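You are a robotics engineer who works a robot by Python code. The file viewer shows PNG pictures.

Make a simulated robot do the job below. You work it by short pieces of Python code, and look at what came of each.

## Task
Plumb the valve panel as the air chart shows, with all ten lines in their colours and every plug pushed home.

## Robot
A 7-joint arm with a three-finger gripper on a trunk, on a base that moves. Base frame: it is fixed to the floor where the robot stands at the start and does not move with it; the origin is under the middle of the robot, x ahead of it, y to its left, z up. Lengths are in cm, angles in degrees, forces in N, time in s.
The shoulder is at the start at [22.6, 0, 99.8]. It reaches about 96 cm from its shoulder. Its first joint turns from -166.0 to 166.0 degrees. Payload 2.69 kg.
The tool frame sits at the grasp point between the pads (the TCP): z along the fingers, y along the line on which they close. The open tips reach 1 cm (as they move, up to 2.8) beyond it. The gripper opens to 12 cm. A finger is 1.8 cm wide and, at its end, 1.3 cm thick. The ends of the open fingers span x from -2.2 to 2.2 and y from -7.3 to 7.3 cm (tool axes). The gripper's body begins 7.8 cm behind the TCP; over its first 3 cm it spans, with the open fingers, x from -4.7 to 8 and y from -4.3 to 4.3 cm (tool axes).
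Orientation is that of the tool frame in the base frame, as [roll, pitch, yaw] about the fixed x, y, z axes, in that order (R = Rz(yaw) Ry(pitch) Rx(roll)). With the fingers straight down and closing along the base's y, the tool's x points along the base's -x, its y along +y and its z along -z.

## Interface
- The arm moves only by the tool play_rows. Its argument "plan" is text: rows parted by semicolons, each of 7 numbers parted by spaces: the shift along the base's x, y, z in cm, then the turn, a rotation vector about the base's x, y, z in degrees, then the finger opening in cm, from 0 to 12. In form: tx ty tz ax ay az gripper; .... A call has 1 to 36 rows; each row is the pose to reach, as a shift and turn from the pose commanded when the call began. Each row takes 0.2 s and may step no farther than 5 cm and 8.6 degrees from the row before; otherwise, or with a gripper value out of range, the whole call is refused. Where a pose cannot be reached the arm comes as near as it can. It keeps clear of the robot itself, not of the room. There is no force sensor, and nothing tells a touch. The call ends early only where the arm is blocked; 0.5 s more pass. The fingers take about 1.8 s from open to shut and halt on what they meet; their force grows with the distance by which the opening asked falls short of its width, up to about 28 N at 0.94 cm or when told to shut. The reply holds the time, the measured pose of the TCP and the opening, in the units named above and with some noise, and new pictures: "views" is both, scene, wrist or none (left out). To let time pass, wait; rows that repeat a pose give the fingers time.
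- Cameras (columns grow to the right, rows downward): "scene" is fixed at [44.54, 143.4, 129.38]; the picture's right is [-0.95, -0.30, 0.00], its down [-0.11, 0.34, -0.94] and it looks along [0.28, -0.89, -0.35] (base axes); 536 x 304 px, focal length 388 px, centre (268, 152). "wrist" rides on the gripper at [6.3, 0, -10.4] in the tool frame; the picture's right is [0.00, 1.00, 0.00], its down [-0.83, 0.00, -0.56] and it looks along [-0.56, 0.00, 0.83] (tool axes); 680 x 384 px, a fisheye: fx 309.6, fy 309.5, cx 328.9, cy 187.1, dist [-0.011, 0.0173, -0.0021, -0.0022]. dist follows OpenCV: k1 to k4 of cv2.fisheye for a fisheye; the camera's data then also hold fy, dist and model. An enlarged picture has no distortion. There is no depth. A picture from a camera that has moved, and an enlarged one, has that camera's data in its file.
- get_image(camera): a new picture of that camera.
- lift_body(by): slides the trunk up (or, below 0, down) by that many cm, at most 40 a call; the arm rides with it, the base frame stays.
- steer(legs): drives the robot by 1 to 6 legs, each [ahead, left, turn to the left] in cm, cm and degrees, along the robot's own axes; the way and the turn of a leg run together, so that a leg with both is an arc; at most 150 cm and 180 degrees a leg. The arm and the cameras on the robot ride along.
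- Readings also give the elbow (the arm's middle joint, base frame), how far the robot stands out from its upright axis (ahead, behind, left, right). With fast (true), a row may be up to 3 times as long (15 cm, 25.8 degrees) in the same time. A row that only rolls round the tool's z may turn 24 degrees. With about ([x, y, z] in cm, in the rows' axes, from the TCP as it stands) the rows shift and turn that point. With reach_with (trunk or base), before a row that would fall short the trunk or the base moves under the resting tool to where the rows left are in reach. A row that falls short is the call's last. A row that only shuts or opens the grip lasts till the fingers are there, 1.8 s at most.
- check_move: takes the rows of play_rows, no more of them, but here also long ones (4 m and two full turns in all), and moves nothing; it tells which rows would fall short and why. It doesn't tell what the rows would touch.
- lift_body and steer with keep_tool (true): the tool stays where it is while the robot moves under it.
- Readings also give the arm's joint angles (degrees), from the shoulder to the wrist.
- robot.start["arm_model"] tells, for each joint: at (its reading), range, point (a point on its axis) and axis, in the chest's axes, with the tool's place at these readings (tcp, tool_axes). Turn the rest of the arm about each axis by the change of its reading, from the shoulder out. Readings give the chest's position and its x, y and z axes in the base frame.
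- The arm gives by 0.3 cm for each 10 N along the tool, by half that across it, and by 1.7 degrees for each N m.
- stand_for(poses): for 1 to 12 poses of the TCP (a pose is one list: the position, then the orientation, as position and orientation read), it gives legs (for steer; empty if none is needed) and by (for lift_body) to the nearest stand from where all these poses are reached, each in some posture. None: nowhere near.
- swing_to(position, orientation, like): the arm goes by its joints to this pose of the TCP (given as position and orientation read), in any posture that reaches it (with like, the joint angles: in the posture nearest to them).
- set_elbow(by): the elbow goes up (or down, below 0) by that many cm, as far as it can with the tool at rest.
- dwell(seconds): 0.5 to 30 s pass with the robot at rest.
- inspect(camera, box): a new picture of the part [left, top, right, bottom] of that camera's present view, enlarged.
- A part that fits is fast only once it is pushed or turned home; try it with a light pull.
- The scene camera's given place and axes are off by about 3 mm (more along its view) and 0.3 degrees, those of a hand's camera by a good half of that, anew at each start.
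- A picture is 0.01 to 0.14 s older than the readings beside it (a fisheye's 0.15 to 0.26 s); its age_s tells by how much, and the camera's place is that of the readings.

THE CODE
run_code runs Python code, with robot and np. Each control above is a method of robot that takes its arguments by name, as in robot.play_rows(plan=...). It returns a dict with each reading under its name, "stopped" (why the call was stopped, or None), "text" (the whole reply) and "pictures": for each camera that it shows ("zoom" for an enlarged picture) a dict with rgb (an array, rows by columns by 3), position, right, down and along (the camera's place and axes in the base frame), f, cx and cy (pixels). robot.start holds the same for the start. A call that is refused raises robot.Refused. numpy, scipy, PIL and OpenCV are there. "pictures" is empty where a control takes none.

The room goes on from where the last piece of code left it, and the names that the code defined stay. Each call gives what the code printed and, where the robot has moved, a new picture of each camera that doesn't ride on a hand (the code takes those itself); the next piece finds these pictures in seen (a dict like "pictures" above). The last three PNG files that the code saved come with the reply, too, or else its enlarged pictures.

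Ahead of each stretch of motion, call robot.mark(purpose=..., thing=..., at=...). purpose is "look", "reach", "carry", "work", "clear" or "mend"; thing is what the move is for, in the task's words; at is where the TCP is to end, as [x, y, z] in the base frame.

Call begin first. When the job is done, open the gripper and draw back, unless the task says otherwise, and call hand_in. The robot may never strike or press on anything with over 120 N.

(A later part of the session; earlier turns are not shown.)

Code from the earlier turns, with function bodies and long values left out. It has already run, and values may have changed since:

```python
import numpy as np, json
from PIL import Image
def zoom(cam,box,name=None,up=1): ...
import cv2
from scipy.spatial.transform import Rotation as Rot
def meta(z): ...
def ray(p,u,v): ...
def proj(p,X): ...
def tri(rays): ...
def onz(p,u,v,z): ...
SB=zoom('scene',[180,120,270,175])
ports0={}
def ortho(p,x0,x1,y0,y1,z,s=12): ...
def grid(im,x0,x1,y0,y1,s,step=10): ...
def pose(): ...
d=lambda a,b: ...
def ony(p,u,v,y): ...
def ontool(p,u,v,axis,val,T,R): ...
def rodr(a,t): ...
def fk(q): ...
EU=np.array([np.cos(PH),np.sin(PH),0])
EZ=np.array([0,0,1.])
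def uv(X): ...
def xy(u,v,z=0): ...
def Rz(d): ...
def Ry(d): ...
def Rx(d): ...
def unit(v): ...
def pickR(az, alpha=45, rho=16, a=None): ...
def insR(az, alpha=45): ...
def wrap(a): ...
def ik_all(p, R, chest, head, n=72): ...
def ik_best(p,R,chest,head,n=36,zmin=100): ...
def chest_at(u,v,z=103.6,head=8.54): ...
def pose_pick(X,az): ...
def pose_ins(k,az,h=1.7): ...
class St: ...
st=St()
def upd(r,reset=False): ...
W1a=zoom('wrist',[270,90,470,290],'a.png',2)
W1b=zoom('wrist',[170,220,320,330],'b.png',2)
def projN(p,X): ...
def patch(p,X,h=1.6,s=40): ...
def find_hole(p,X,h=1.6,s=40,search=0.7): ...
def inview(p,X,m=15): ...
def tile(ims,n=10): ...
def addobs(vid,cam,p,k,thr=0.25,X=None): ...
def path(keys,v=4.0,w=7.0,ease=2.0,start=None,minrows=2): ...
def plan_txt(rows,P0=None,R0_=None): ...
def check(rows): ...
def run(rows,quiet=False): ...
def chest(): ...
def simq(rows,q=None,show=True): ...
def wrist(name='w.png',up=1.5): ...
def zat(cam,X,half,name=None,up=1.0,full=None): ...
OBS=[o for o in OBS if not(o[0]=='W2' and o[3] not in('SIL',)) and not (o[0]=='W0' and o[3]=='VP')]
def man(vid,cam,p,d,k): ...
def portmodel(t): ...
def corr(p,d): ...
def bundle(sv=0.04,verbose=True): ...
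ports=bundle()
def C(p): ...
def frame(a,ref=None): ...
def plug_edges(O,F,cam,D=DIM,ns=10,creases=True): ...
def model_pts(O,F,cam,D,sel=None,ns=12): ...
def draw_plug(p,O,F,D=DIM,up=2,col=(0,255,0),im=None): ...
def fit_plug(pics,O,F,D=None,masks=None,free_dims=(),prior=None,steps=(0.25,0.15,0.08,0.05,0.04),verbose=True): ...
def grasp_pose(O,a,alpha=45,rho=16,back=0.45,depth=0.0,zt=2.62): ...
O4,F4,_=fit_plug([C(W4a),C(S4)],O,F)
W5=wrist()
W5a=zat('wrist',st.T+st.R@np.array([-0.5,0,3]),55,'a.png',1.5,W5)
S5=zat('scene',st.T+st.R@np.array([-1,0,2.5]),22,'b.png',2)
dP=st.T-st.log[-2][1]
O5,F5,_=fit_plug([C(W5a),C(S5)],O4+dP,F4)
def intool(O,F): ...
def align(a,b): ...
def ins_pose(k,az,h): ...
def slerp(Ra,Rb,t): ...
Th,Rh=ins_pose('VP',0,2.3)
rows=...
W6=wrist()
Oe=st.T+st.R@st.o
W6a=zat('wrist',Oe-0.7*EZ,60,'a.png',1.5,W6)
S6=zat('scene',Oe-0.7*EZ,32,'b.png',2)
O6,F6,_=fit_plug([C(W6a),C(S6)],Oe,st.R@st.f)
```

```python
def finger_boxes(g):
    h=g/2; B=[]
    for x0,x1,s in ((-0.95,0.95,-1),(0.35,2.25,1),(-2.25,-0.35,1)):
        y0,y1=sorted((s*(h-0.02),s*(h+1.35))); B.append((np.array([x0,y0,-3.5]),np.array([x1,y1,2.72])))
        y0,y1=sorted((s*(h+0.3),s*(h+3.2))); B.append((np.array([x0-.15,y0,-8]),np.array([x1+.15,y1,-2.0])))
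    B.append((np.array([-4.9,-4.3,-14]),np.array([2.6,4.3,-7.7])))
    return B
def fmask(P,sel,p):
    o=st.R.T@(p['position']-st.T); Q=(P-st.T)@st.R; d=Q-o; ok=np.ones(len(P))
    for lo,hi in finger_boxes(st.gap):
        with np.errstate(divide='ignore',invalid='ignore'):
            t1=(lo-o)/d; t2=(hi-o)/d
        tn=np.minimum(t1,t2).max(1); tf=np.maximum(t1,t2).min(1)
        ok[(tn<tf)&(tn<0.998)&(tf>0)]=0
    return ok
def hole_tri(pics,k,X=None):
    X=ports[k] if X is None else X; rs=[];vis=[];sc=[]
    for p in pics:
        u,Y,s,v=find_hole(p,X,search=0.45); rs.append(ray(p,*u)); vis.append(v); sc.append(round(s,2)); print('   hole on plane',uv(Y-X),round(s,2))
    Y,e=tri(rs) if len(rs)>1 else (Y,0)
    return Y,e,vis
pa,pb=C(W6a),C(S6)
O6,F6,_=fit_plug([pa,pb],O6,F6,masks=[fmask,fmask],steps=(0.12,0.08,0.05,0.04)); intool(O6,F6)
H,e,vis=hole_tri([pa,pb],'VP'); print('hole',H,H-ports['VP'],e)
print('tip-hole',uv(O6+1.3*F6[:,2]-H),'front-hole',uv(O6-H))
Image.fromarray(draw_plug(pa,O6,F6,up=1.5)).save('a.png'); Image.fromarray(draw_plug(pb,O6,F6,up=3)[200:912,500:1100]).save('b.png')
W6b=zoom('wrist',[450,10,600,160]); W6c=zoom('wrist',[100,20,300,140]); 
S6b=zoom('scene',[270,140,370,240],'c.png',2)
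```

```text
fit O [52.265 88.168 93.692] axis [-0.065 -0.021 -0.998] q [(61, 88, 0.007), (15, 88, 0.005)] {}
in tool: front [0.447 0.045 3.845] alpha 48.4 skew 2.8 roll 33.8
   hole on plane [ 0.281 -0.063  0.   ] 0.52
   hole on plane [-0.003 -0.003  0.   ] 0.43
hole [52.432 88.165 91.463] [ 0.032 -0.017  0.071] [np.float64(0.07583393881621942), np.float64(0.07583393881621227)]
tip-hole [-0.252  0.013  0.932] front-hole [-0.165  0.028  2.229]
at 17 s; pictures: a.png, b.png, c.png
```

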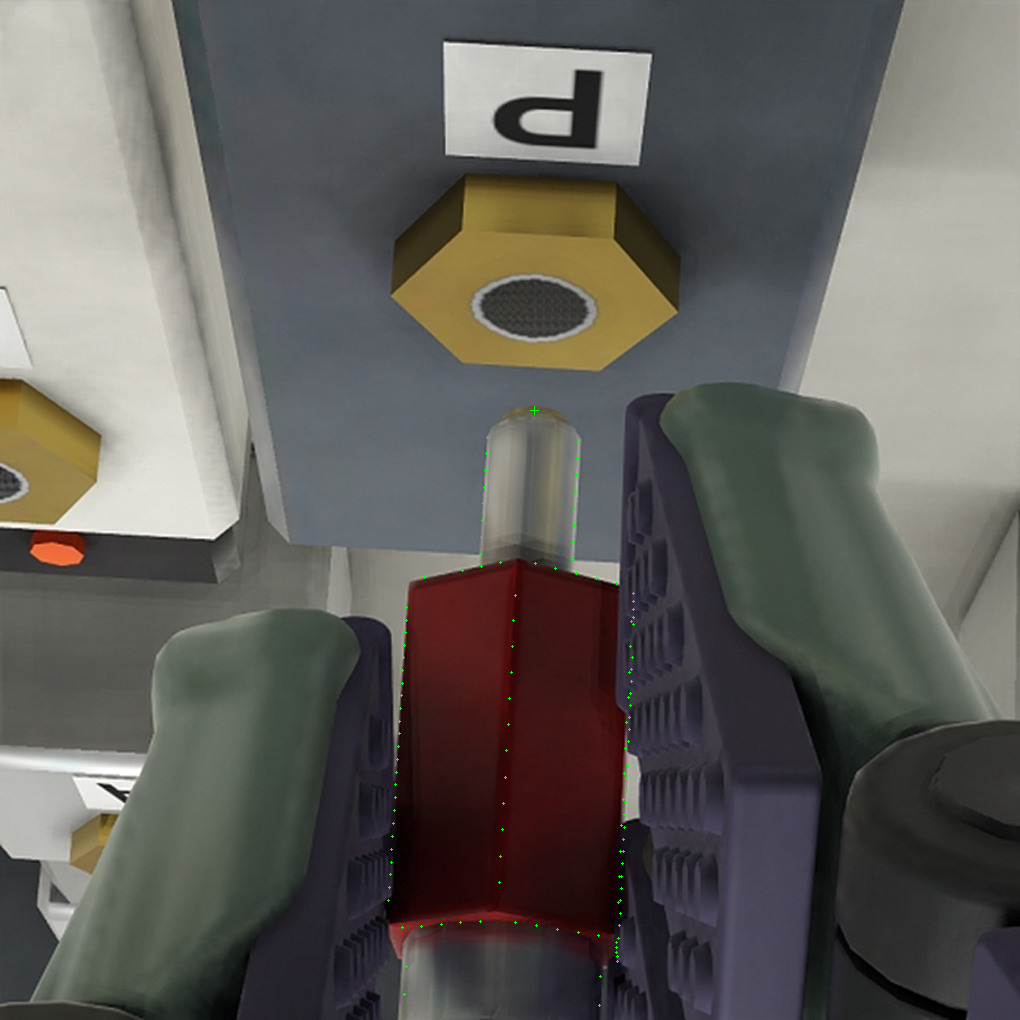

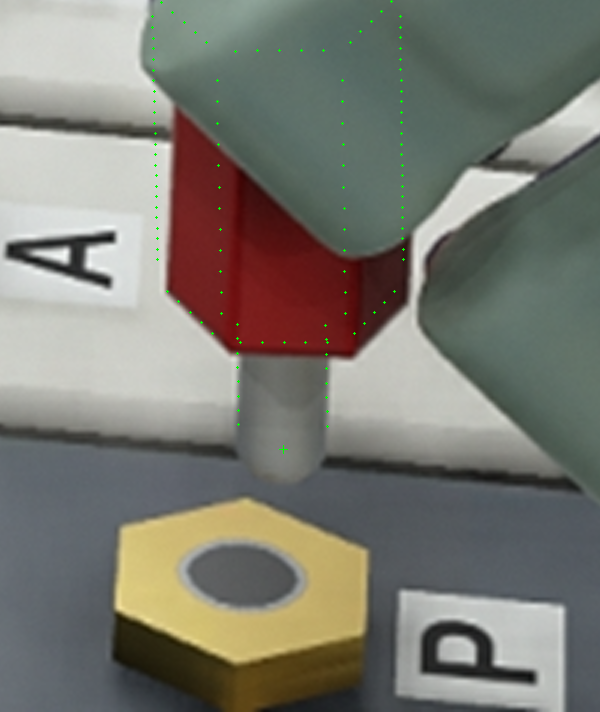

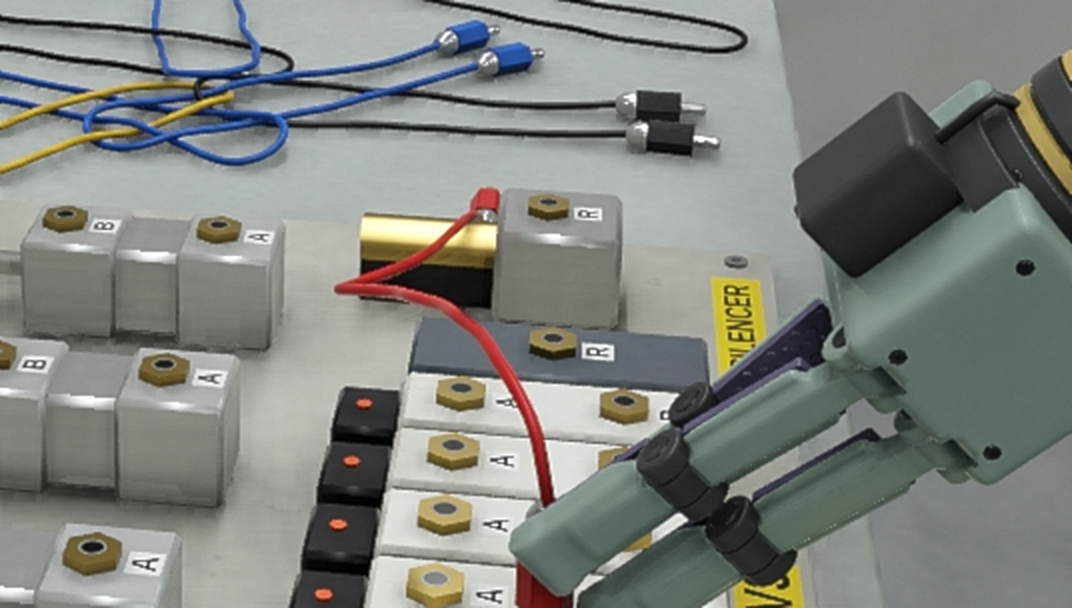

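```python
ports0.update({k:v.copy() for k,v in ports.items()})
def addobs2(vid,p,k,thr=0.3,search=0.6):
    q=C(p)
    if not inview(q,ports[k],12): return
    u,Y,sc,v=find_hole(q,ports[k],search=search)
    cv2.putText(v,'%s %s %.2f'%(vid,k,sc),(2,12),0,0.4,(255,0,255),1); vis.append(v)
    if sc>thr: OBS.append((vid,'wrist',meta(p),k,u))
vis=[]
addobs2('W6',W6a,'VP'); addobs2('W6',W6b,'REG')
for k_ in ['V1A','V1B','V2A','V2B','V3B','V3A']: addobs2('W6',W6c,k_)
Image.fromarray(tile(vis,8)).save('c.png')
ports=bundle(sv=0.07)
```

```text
t [ 53.945  78.067   8.41   91.431   3.006  -2.495   3.998 -10.294  10.291
  13.313  19.519 -18.014  12.001   0.503 -22.426  -0.03    0.473  22.406
  -0.067  -0.002] 
 sd [0.079 0.157 0.088 0.08  0.016 0.015 0.007 0.026 0.028 0.03  0.038 0.03
 0.015 0.027 0.036 0.03  0.053 0.069 0.047 0.03 ]
dw [-0.047  0.027 -0.096  0.024 -0.044  0.091] [0.15  0.089 0.075 0.086 0.062 0.078]
ds [ 0.206 -0.176 -0.144  0.26   0.14  -0.279] [0.162 0.133 0.198 0.076 0.098 0.117]
{'W0': [0.0, -0.08, 0.0, 0.05, 0.02, -0.03], 'W1': [-0.05, 0.08, -0.01, -0.05, -0.04, -0.06], 'W2': [0.02, 0.03, -0.01, 0.0, 0.01, 0.07], 'W6': [0.01, -0.02, -0.01, -0.0, 0.01, 0.03]}
{'f_red': [58.94, 42.54, 86.76], 'f_scr1': [50.53, 49.74, 87.05], 'f_scr2': [83.22, 54.56, 87.12]}
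rms 0.02446781424420615 [('W0', 'REG', np.float64(0.11)), ('S', 'f_scr1', np.float64(0.1))]
at 17 s; pictures: c.png
```

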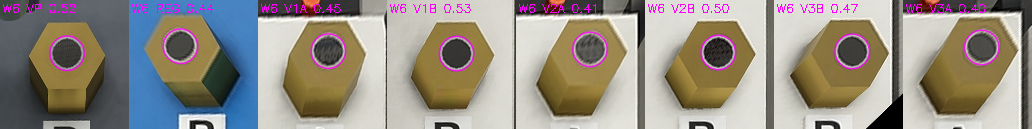

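```python
def anchor(p,k,search=0.5,thr=0.25):
    u,Y,s,v=find_hole(p,ports[k],search=search)
    o,d=ray(p,*u); D=ports[k]-o; sh=D-d*(D@d)
    print('   anchor',k,'score',round(s,2),'shift',uv(sh))
    q=dict(p)
    if s>thr: q['position']=p['position']+sh
    return q
pa,pb=anchor(C(W6a),'VP'),anchor(C(S6),'VP')
for pics in ([pa],[pa,pb]):
    O7,F7,D7=fit_plug(pics,O6,F6,masks=[fmask,fmask],steps=(0.2,0.12,0.08,0.05,0.04)); intool(O7,F7)
    print('tip-hole',uv(O7+1.3*F7[:,2]-ports['VP']),'front-hole',uv(O7-ports['VP']))
Image.fromarray(draw_plug(pa,O7,F7,up=1.5)[250:,250:800]).save('a.png'); Image.fromarray(draw_plug(pb,O7,F7,up=3)[200:912,500:1100]).save('b.png')
```

```text
anchor VP score 0.51 shift [-0.004  0.012 -0.007]
   anchor VP score 0.43 shift [ 0.001  0.001 -0.001]
fit O [52.006 88.249 93.756] axis [ 0.011 -0.004 -1.   ] q [(47, 72, 0.005)] {}
in tool: front [0.571 0.16  3.622] alpha 44.0 skew 3.1 roll 30.4
tip-hole [-0.415  0.059  1.025] front-hole [-0.429  0.066  2.324]
fit O [52.236 88.279 93.649] axis [ 0.007 -0.006 -1.   ] q [(47, 72, 0.005), (22, 88, 0.005)] {}
in tool: front [0.48  0.162 3.861] alpha 44.2 skew 3.0 roll 32.0
tip-hole [-0.188  0.052  0.918] front-hole [-0.196  0.061  2.218]
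at 17 s; pictures: a.png, b.png
```

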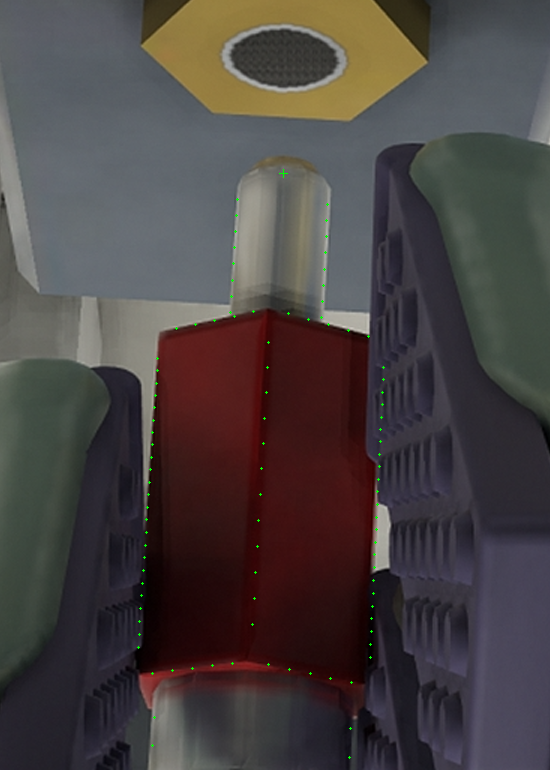

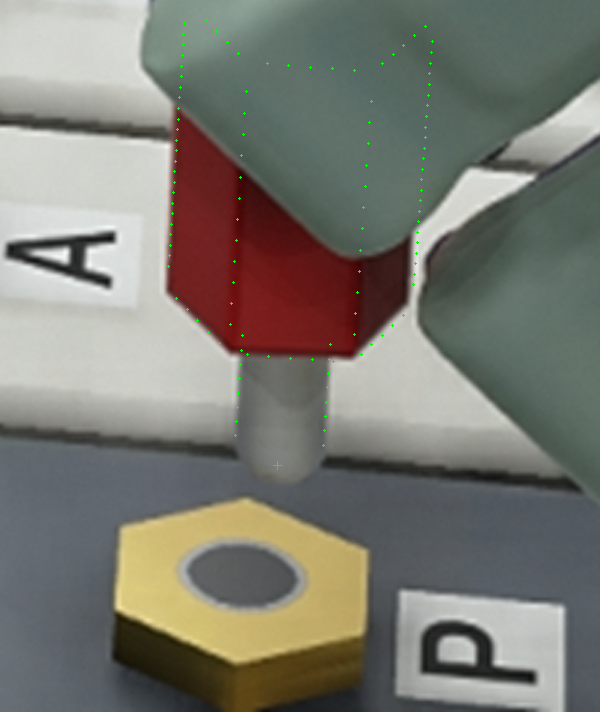

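```python
O8,F8,D8=fit_plug([pa,pb],O7,F7,masks=[fmask,fmask],steps=(0.05,0.04,0.03),free_dims=('Rv','L','rp'))
top=onz(pa,465/1.5,232/1.5,ports['VP'][2]); o,d=ray(pa,466/1.5,175/1.5); tt=(top-o)[:2]@d[:2]/(d[:2]@d[:2]); print('nut height',top[2]-(o+tt*d)[2])
tip=O7+1.3*F7[:,2]; dxy=ports['VP']-tip; h0=(O7-ports['VP'])[2]; dxy[2]=0
st.Pal=st.CP+dxy-h0*EZ   # commanded pose with the hex face on the nut
robot.mark(purpose='work',thing='red plug into valve block port P',at=[float(x) for x in st.Pal])
run(path([(st.Pal+1.6*EZ,st.CR,0,0.6),(st.Pal+0.7*EZ,st.CR,0,0.4)],ease=1.5))
def look_ins(k,Oe=None,show=True):
    Wf=wrist(None); Oe=st.T+st.R@st.o if Oe is None else Oe
    wa=zat('wrist',Oe+0.2*EZ,55,None,1,Wf); sb=zat('scene',ports[k]+1.0*EZ,30)
    return C(wa),C(sb)
st.o,st.f=st.log[-2][2].T@(O7-st.log[-2][1]),st.log[-2][2].T@F7
qa,qb=look_ins('VP')
O9,F9,_=fit_plug([qa,qb],st.T+st.R@st.o,st.R@st.f,masks=[fmask,fmask],steps=(0.2,0.12,0.08,0.05)); intool(O9,F9); print('front-hole',uv(O9-ports['VP']))
def duo(qa,qb,O=None,F=None,name='a.png',flip=True):
    A=draw_plug(qa,O,F,up=1) if O is not None else qa['rgb']; B=draw_plug(qb,O,F,up=2) if O is not None else cv2.resize(qb['rgb'],None,fx=2,fy=2,interpolation=cv2.INTER_CUBIC)
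    if flip: A=A[::-1,::-1]
    B=B[:,196:876]; B=np.vstack([B,np.zeros((680-B.shape[0],680,3),np.uint8)])
    Image.fromarray(np.hstack([A,B])).save(name)
duo(qa,qb,O9,F9)
```

```text
fit O [52.24  88.283 93.646] axis [ 0.004 -0.006 -1.   ] q [(45, 88, 0.003), (22, 88, 0.007)] {'Rv': np.float64(0.792), 'L': np.float64(2.189), 'rp': np.float64(0.299)}
nut height 0.39310094777032134
t 18.5 pos [50.03 87.93 95.41] err [-0.048  0.038  0.308] rot err [0.241 0.086 0.038] gap 1.45 
  q [ -28.5  111.7 -100.    87.7 -107.7  102.   -69.7] elbow [49.48, 54.25, 115.84] stopped None
fit O [52.486 88.19  92.307] axis [-0.03 -0.01 -1.  ] q [(60, 88, 0.008), (21, 88, 0.006)] {}
in tool: front [0.422 0.072 3.942] alpha 46.4 skew 3.0 roll 33.7
front-hole [ 0.037 -0.063  0.876]
at 18 s; pictures: scene, a.png
```

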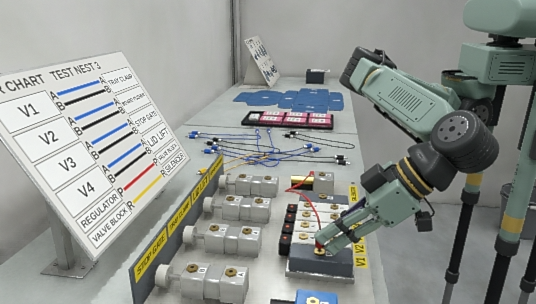

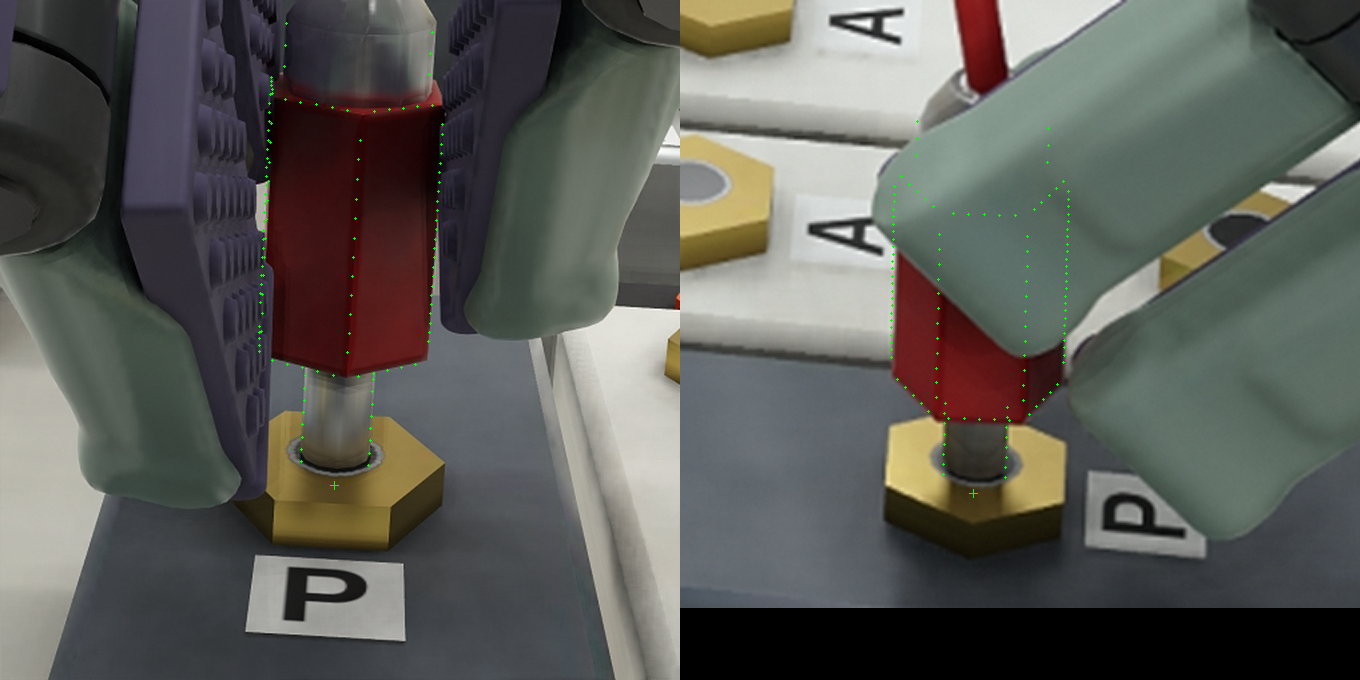

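```python
run(path([(st.Pal-0.3*EZ,st.CR,0,0.35)],ease=1.5))
qa,qb=look_ins('VP')
O9,F9,_=fit_plug([qa,qb],ports['VP']+0.1*EZ,F9,masks=[fmask,fmask],steps=(0.2,0.12,0.08,0.05)); intool(O9,F9); print('front-hole',uv(O9-ports['VP']))
duo(qa,qb)
```

```text
t 19.5 pos [50.18 87.96 94.89] err [0.102 0.068 0.788] rot err [ 0.444 -0.894 -0.26 ] gap 1.41 
  q [ -28.7  111.4 -100.7   88.3 -108.6  101.8  -68.6] elbow [49.46, 54.42, 115.77] stopped None
fit O [52.434 88.264 91.672] axis [-0.     0.002 -1.   ] q [(25, 88, 0.005), (12, 88, 0.002)] {}
in tool: front [0.705 0.163 3.874] alpha 45.6 skew 3.4 roll 33.4
front-hole [-0.003  0.018  0.241]
at 20 s; pictures: scene, a.png
```

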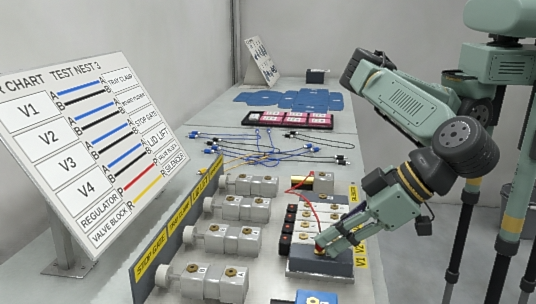

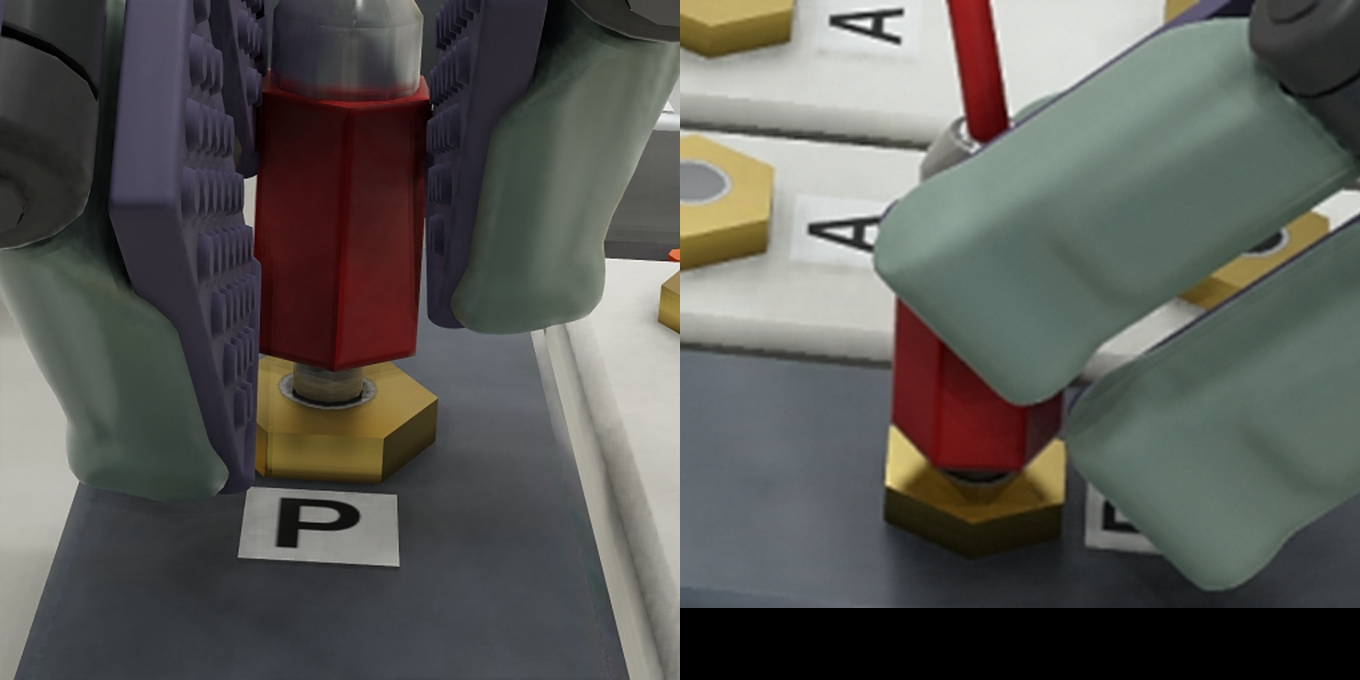

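```python
qa0,qb0=qa,qb
run(path([(st.Pal-0.6*EZ,st.CR,0,0.3)],ease=1.0)+[(st.Pal-0.6*EZ,st.CR,0)])
qa,qb=look_ins('VP')
O9,F9,_=fit_plug([qa,qb],ports['VP']+0.25*EZ,F9,masks=[fmask,fmask],steps=(0.2,0.12,0.08,0.05)); intool(O9,F9); print('front-hole',uv(O9-ports['VP']))
duo(qa,qb)
```

```text
t 20.2 pos [50.1  87.93 94.58] err [0.022 0.038 0.778] rot err [ 0.63  -0.754 -0.348] gap 1.41 
  q [ -28.7  111.1 -100.8   88.4 -108.8  101.7  -68.3] elbow [49.49, 54.52, 115.47] stopped None
fit O [52.43  88.224 91.534] axis [-0.044 -0.011 -0.999] q [(42, 88, 0.004), (15, 88, 0.009)] {}
in tool: front [0.524 0.124 3.809] alpha 48.1 skew 2.8 roll 34.6
front-hole [-0.013 -0.022  0.103]
at 20 s; pictures: scene, a.png
```

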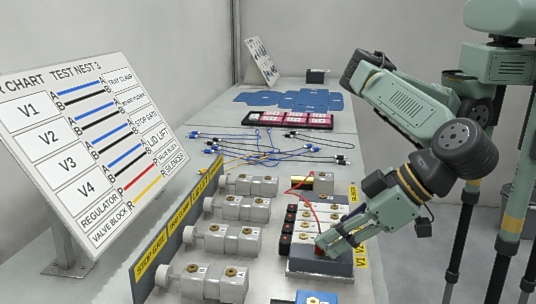

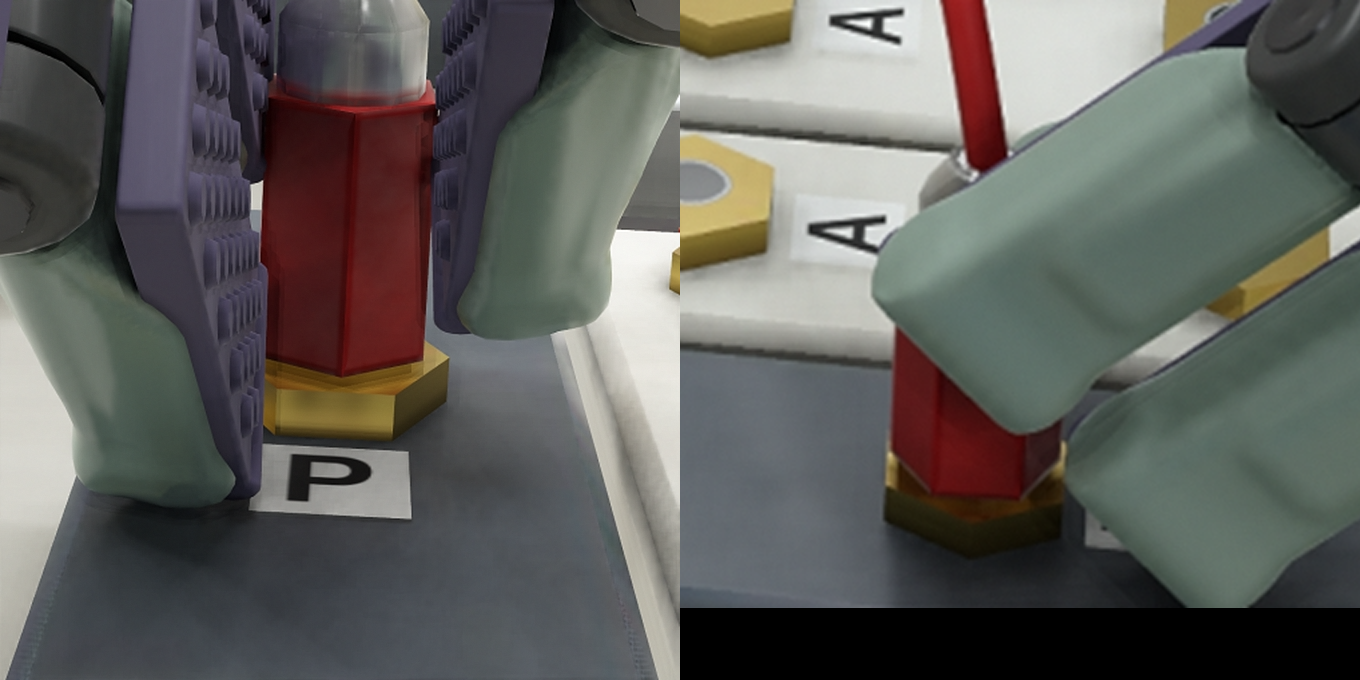

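```python
run([(st.Pal-0.8*EZ,st.CR,0),(st.Pal-0.8*EZ,st.CR,0)])
qa,qb=look_ins('VP'); duo(qa,qb,name='a.png')
O9,F9,_=fit_plug([qa,qb],ports['VP']+0.0*EZ,F9,masks=[fmask,fmask],steps=(0.15,0.08,0.05)); print('front-hole',uv(O9-ports['VP']))
run(path([(st.Pal+0.3*EZ,st.CR,0,0.5)],ease=1.0))
qa,qb=look_ins('VP'); duo(qa,qb,name='b.png')
O9,F9,_=fit_plug([qa,qb],ports['VP']+0.0*EZ,F9,masks=[fmask,fmask],steps=(0.15,0.08,0.05)); print('front-hole',uv(O9-ports['VP']))
```

```text
t 20.7 pos [50.09 87.92 94.57] err [0.012 0.028 0.968] rot err [ 0.808 -0.921 -0.106] gap 1.41 
  q [ -28.7  111.1 -100.9   88.5 -108.9  101.7  -68.1] elbow [49.49, 54.52, 115.47] stopped None
fit O [52.41  88.268 91.513] axis [-0.034 -0.005 -0.999] q [(35, 88, 0.006), (17, 88, 0.007)] {}
front-hole [-0.026  0.025  0.081]
t 21.8 pos [50.   88.11 94.56] err [-0.078  0.218 -0.142] rot err [ 0.08   0.154 -0.202] gap 1.41 
  q [ -28.4  110.8  -99.8   88.  -108.5  102.1  -69.4] elbow [49.68, 54.42, 115.58] stopped None
fit O [52.444 88.239 91.376] axis [-0.023 -0.054 -0.998] q [(37, 88, 0.008), (14, 88, 0.021)] {}
front-hole [ 0.003 -0.009 -0.056]
at 22 s; pictures: scene, a.png, b.png
```

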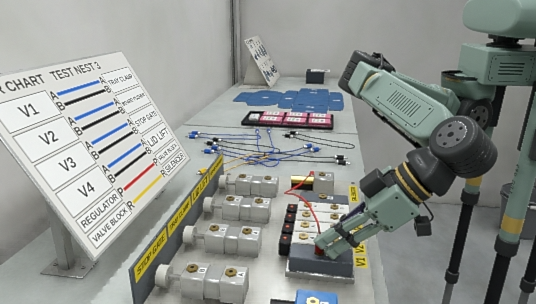

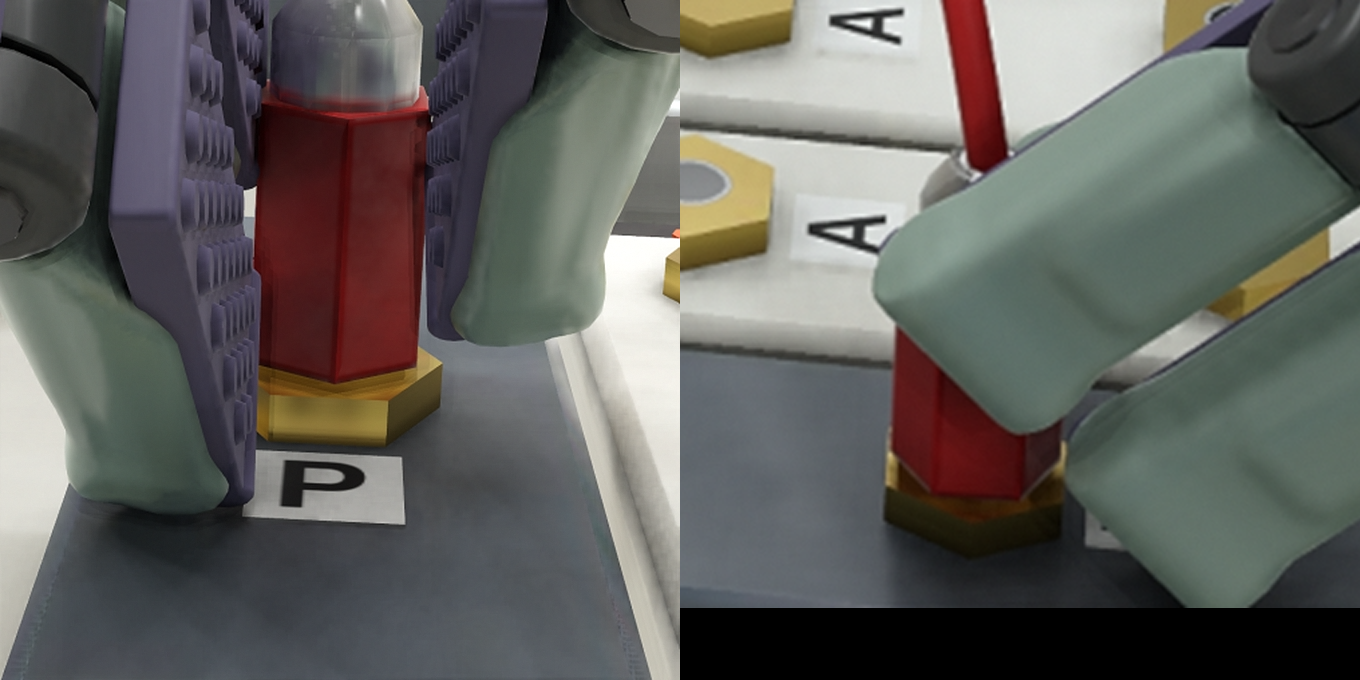

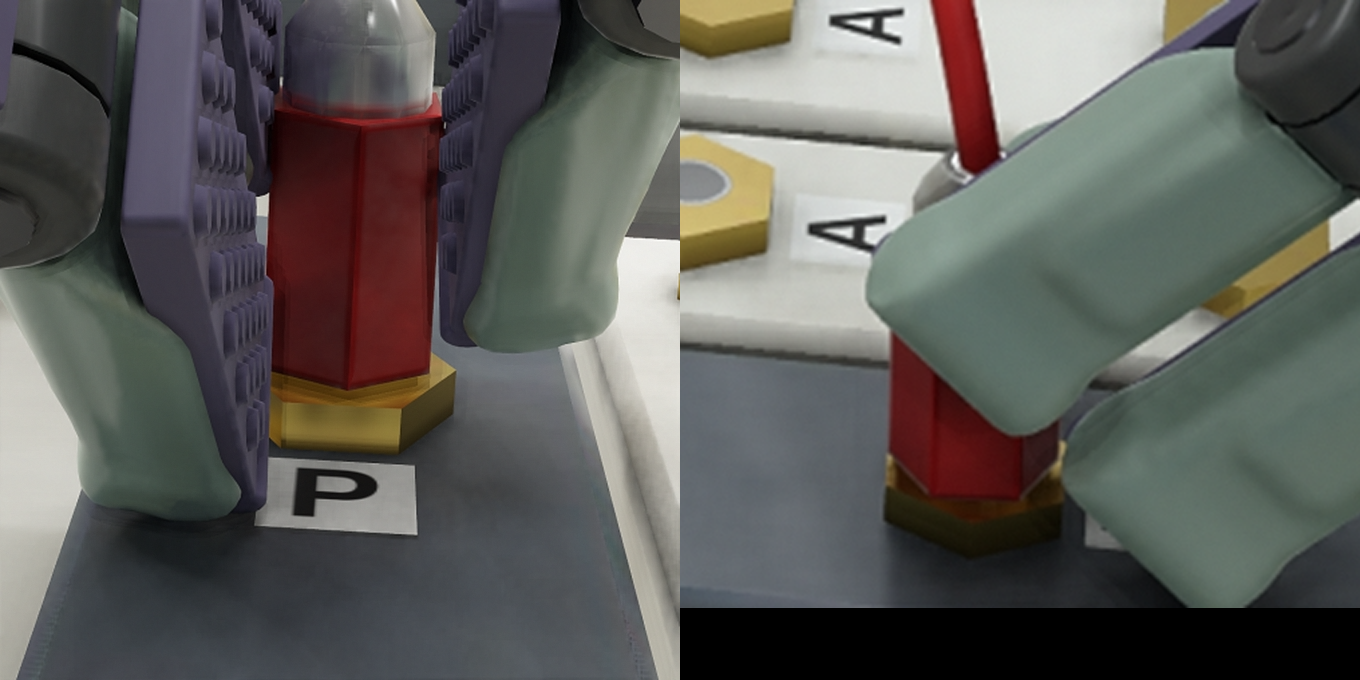

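```python
robot.mark(purpose='clear',thing='red plug in valve block port P',at=[float(x) for x in st.Pal+np.array([-2,0,5])])
run([(st.CP,st.CR,2.8)]+path([(st.CP+1.5*EZ-1.0*EU,st.CR,2.8),(st.CP+4.5*EZ-2.5*EU,st.CR,2.8)],v=2.0,start=(st.CP,st.CR,2.8)))
Wf=wrist()
qa=anchorless=C(zat('wrist',ports['VP']+1.0*EZ,50,None,1,Wf)); qb=C(zat('scene',ports['VP']+1.0*EZ,30))
O9,F9,_=fit_plug([qa,qb],ports['VP']+0.0*EZ,F9,masks=[fmask,fmask],steps=(0.15,0.08,0.05)); print('front-hole',uv(O9-ports['VP']))
duo(qa,qb,name='a.png')
S7=zoom('scene',[270,150,370,215],'b.png',2)
```

```text
t 23.9 pos [47.55 87.78 99.43] err [-0.056  0.259  0.228] rot err [0.22  0.184 0.138] gap 2.8 
  q [ -29.9  114.6  -96.7   87.3 -104.9  105.8  -70.4] elbow [48.28, 54.34, 117.82] stopped None
fit O [52.448 88.33  91.505] axis [-0.024 -0.016 -1.   ] q [(56, 88, 0.003), (33, 88, 0.01)] {}
front-hole [0.021 0.081 0.073]
at 24 s; pictures: scene, w.png, a.png, b.png
```

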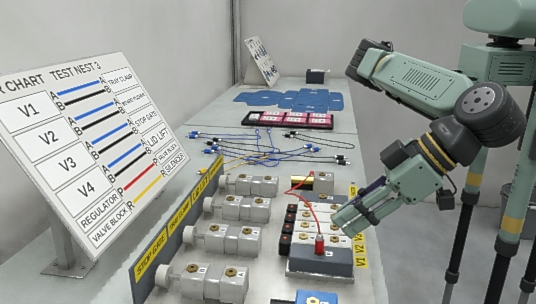

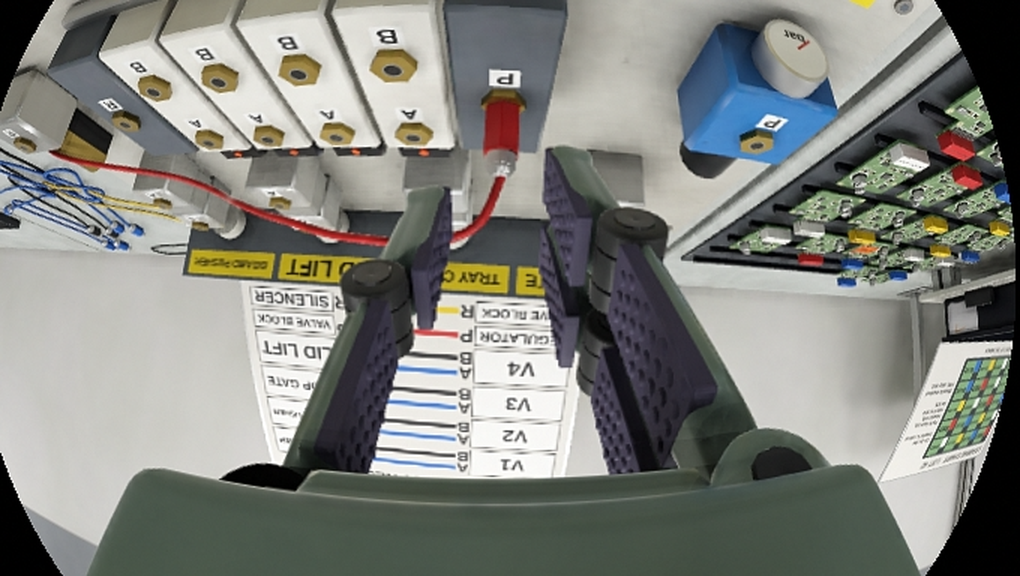

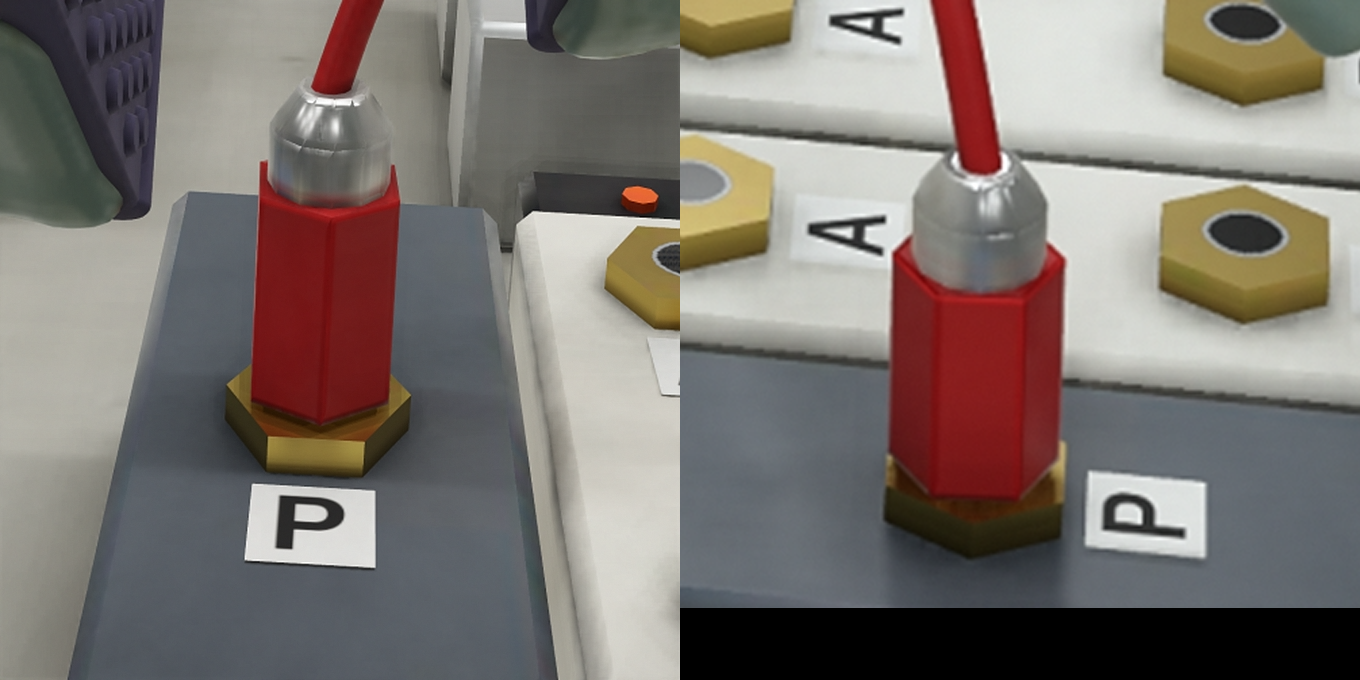

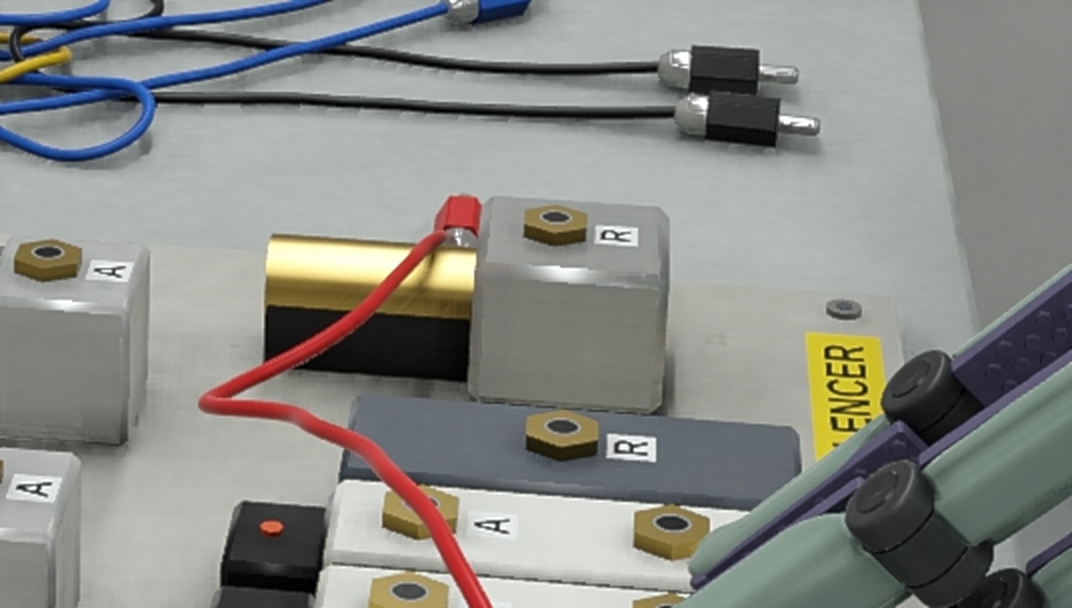

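```python
ZP=86.72
S7=C(S7); 
for n,(u,v) in {'hex rear':(456,228),'tip':(466,197)}.items(): print(n,uv(onz(S7,u/2,v/2,ZP)))
S8=C(zat('scene',onz(S7,228,110,ZP),20,'a.png',2))
q=C(W1a)
for n,(u,v,z) in {'sil corner1':(78,420,91.0),'sil c2':(277,595,91.0),'brass end':(200,765,90.2),'panel corner':(37,1162,86.95),'panel front':(0,72,86.95),'BP c1':(298,868,91.0),'BP c2':(437,1130,91.0),'wall foot':(170,1151,86.95),'block c1':(640,298,91),'block c2':(612,685,91),'sol':(900,748,90.5)}.items(): print(n,uv(onz(q,u/2,v/2,z)))
X,e=tri([ray(C(W1b),1128/2,785/2),ray(C(SB),514/2,342/2)]); print('wall top end',uv(X),e)
X,e=tri([ray(C(W1b),1268/2,907/2),ray(C(SB),158/2,437/2)]); print('chart low right corner',uv(X),e)
for n,(u,v) in {'blk10 tip':(1045,912),'blk10 rear':(930,922),'yel tip':(1088,712),'yel rear':(975,682)}.items(): print(n,uv(onz(C(W1b),u/2,v/2,ZP)))
for k_ in ports: print(k_,uv(ports[k_]))
```

```text
hex rear [68.276 37.111 86.72 ]
tip [68.1   34.753 86.72 ]
sil corner1 [62.46  44.657 91.   ]
sil c2 [67.049 49.006 91.   ]
brass end [72.723 46.84  90.2  ]
panel corner [91.486 40.342 86.95 ]
panel front [55.896 42.925 86.95 ]
BP c1 [75.492 49.349 91.   ]
BP c2 [85.43  53.231 91.   ]
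wall foot [90.937 44.733 86.95 ]
block c1 [59.459 57.028 91.   ]
block c2 [69.6   57.177 91.   ]
sol [71.847 64.746 90.5  ]
wall top end [90.89  44.763 94.96 ] [np.float64(0.018249070373927295), np.float64(0.01824907037393892)]
chart low right corner [98.558 47.716 93.173] [np.float64(0.03846310513497801), np.float64(0.0384631051349442)]
blk10 tip [108.683  40.211  86.72 ]
blk10 rear [109.218  36.622  86.72 ]
yel tip [99.076 42.237 86.72 ]
yel rear [97.773 39.157 86.72 ]
VR [64.916 58.897 91.431]
VP [64.963 79.482 91.431]
SIL [65.392 46.764 91.401]
REG [65.463 91.595 91.364]
V4A [67.932 63.187 91.431]
V4B [62.431 63.199 91.431]
V3A [67.941 67.185 91.431]
V3B [62.44  67.197 91.431]
V2A [67.95  71.182 91.431]
V2B [62.449 71.195 91.431]
V1A [67.959 75.18  91.431]
V1B [62.458 75.193 91.431]
BPA [78.212 51.146 91.43 ]
BPB [84.417 51.132 91.43 ]
LLA [78.239 63.147 91.43 ]
LLB [84.444 63.133 91.43 ]
TCA [78.266 75.148 91.43 ]
TCB [84.472 75.134 91.43 ]
SGA [78.294 87.149 91.43 ]
SGB [84.499 87.135 91.43 ]
at 24 s; pictures: a.png
```

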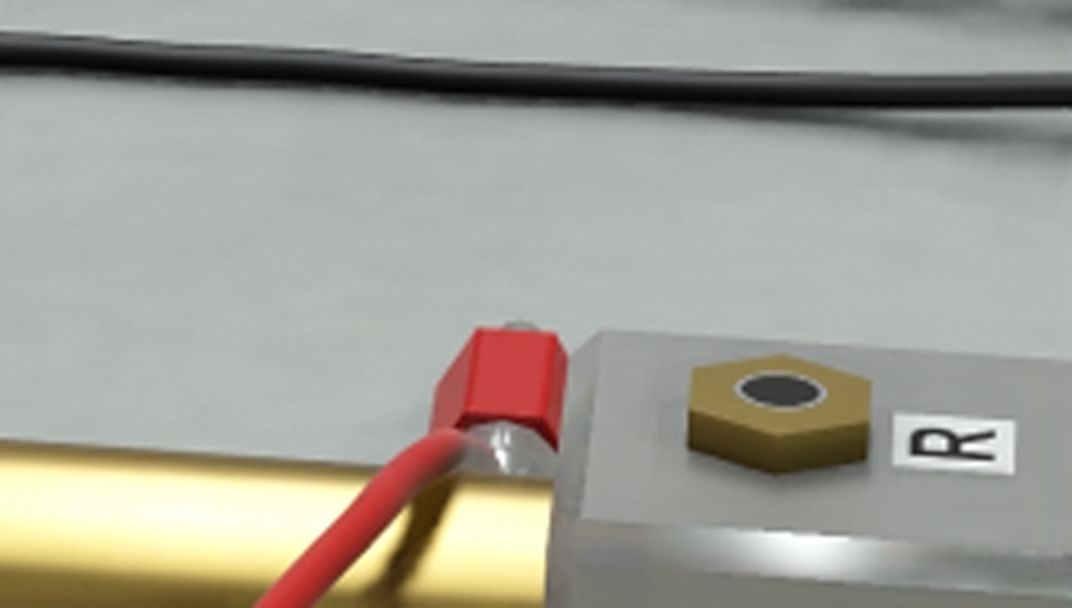

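```python
c_,h_=chest(); print(c_,h_,st.q)
def show_ik(name,p,R,step=24):
    print(name)
    for ph,q,m,e in ik_all(p,R,c_,h_,n=step):
        if q[1]>0 and e[2]>96 and q[5]>0: print('   ',int(ph),np.round(q).astype(int),int(m),np.round(uv(e)).astype(int))
def pp(u,v,az): 
    a=Rz(az+8.5)@np.array([1.,0,0]); return grasp_pose(xy(u,v,ZP),a)
show_ik('pick2nd',*pp(68,35,-90))
show_ik('pick2nd -60',*pp(72,30,-60))
for az in (0,45,90): show_ik('REG %d'%az,*ins_pose('REG',az,0))
for az in (0,45,90): show_ik('TCB %d'%az,*ins_pose('TCB',az,0))
show_ik('far',*pp(103,25,-8))
```

```text
[ 15.02  29.68 103.14] 8.870752201371648 [ -29.9  114.6  -96.7   87.3 -104.9  105.8  -70.4]
pick2nd
    -105 [-80  80  79  99  50  97  57] 17 [39 62 98]
    -90 [-81  91  88  99  41  89  65] 25 [ 38  62 104]
    -75 [-81 103  98  99  31  82  75] 21 [ 38  61 111]
    -60 [-78 114 109  99  19  78  85] 10 [ 39  59 117]
pick2nd -60
    -105 [-88  79  80 117  61  72  28] 30 [34 62 97]
    -90 [-89  91  88 117  50  62  35] 30 [ 33  63 104]
    -75 [-89 104  96 117  36  53  47] 19 [ 33  62 112]
    -60 [-86 117 104 117  18  47  61] 7 [ 35  59 119]
    60 [  25  117 -104  117  -86  111  138] 4 [ 60  17 119]
REG 0
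    -150 [ -88   75   31   51  107   94 -132] 20 [32 63 97]
    -135 [ -93   79   46   51   93   88 -133] 27 [30 63 99]
    -120 [ -97   84   60   51   79   81 -133] 33 [ 28  63 101]
    -105 [ -99   90   74   51   65   75 -131] 34 [ 27  63 104]
    -90 [-100   96   87   51   51   70 -127] 27 [ 26  63 107]
    -75 [-100  103  101   51   35   65 -122] 21 [ 26  63 110]
    -60 [ -98  109  115   51   19   63 -116] 15 [ 28  62 113]
    -45 [ -94  114  130   51    2   61 -109] 9 [ 29  61 116]
    -30 [ -89  119  146   51  -15   62 -101] 1 [ 32  60 118]
    30 [ -61  119 -146   51  -76   80  -83] 1 [ 44  57 118]
    45 [ -55  114 -130   51  -90   86  -82] 9 [ 46  57 116]
    60 [ -52  109 -115   51 -103   93  -83] 15 [ 48  56 113]
    75 [ -50  103 -101   51 -117   99  -85] 16 [ 49  56 110]
    90 [ -49   96  -87   51 -131  104  -89] 11 [ 50  57 107]
    105 [ -50   90  -74   51 -146  108  -94] 6 [ 50  57 104]
    120 [ -53   84  -60   51 -162  111 -100] 1 [ 48  58 101]
REG 45
    -120 [-104   76   62   87  119   74  160] 12 [23 62 96]
    -105 [-108   86   73   87  110   64  155] 16 [ 21  62 102]
    -90 [-110   96   84   87  101   54  152] 20 [ 20  62 107]
    -75 [-110  106   95   87   91   44  151] 17 [ 20  61 113]
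    -60 [-108  116  107   87   79   34  152] 7 [ 22  59 118]
    60 [ -24  116 -107   87 -107   61 -104] 7 [ 58  44 118]
    75 [ -22  106  -95   87 -116   71 -108] 17 [ 60  44 113]
    90 [ -22   96  -84   87 -126   80 -114] 28 [ 61  44 107]
    105 [ -24   86  -73   87 -136   88 -121] 27 [ 61  45 102]
    120 [ -28   76  -62   87 -147   94 -129] 17 [59 47 96]
REG 90
    -120 [-88  77  62  84 151  98 114] 13 [33 63 97]
    -105 [-92  86  73  84 139  93 106] 22 [ 31  63 102]
    -90 [-94  96  85  84 128  85  99] 28 [ 30  63 107]
    -75 [-94 106  96  84 117  77  94] 18 [ 30  62 113]
    -60 [-92 116 108  84 107  68  90] 8 [ 31  60 118]
TCB 0
    -120 [ -85   79   61   75   95   72 -164] 7 [35 62 98]
    -105 [ -89   87   73   75   83   63 -164] 8 [ 33  63 102]
    -90 [ -91   96   85   75   69   54 -161] 10 [ 32  63 107]
    -75 [ -90  105   97   75   54   46 -156] 16 [ 32  62 112]
    -60 [ -88  114  110   75   35   40 -146] 9 [ 33  60 117]
    -45 [ -83  122  124   75   12   36 -133] 1 [ 36  58 121]
    45 [ -22  122 -124   75  -94   72  -86] 1 [ 57  42 121]
    60 [ -18  114 -110   75 -106   81  -87] 9 [ 60  41 117]
    75 [ -15  105  -97   75 -118   90  -91] 18 [ 62  40 112]
    90 [ -15   96  -85   75 -130   97  -96] 17 [ 63  40 107]
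    105 [ -17   87  -73   75 -143  103 -102] 11 [ 63  41 102]
    120 [ -21   79  -61   75 -157  108 -111] 6 [61 43 98]
TCB 45
    -105 [-85  85  73  92 127  76 128] 37 [ 36  63 101]
    -90 [-87  96  84  92 118  67 122] 28 [ 35  63 107]
    -75 [-87 107  94  92 110  57 117] 17 [ 34  62 113]
    -60 [-85 117 105  92 102  47 114] 6 [ 35  59 119]
    60 [   5  117 -105   92 -101   45 -125] 6 [ 62  28 119]
    75 [   7  107  -94   92 -109   55 -129] 17 [ 64  27 113]
    90 [   6   96  -84   92 -117   65 -134] 28 [ 65  27 107]
    105 [   4   85  -73   92 -125   75 -139] 32 [ 65  28 101]
TCB 90
    -120 [-59  79  61  73 158 108 101] 6 [50 56 98]
    -105 [-63  87  73  73 143 104  93] 10 [ 49  58 103]
    -90 [-64  96  85  73 130  98  86] 16 [ 48  58 107]
    -75 [-64 105  98  73 118  91  81] 19 [ 47  57 112]
    -60 [-62 114 111  73 106  82  78] 10 [ 48  55 116]
    -45 [-57 121 125  73  94  74  77] 2 [ 49  52 120]
    45 [   1  121 -125   73  -10   39  121] 2 [ 61  29 120]
    60 [   6  114 -111   73  -32   42  133] 10 [ 63  27 116]
    75 [  8 105 -98  73 -51  48 143] 19 [ 64  26 112]
    90 [  9  96 -85  73 -67  55 149] 23 [ 65  26 107]
    105 [  7  87 -73  73 -80  64 151] 20 [ 65  26 103]
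    120 [  4  79 -61  73 -93  73 152] 19 [65 28 98]
far
    -105 [-50  81  78  91 113  57 -40] 43 [55 52 98]
    -90 [-51  91  89  91 105  47 -45] 32 [ 54  53 104]
    -75 [-51 102  99  91  97  36 -48] 21 [ 54  52 110]
    -60 [-48 112 111  91  87  25 -48] 11 [ 54  50 116]
    -45 [-42 122 124  91  70  15 -42] 1 [ 54  46 121]
    45 [  31  122 -124   91 -110   53   75] 1 [ 58  14 121]
    60 [  36  112 -111   91 -118   63   70] 11 [ 58  10 116]
    75 [  39  102  -99   91 -126   72   64] 21 [ 59   8 110]
    90 [  40   91  -89   91 -135   80   57] 29 [ 59   7 104]
    105 [  39   81  -78   91 -144   87   48] 19 [59  8 98]
at 24 s; pictures: none, as the robot has not moved
```

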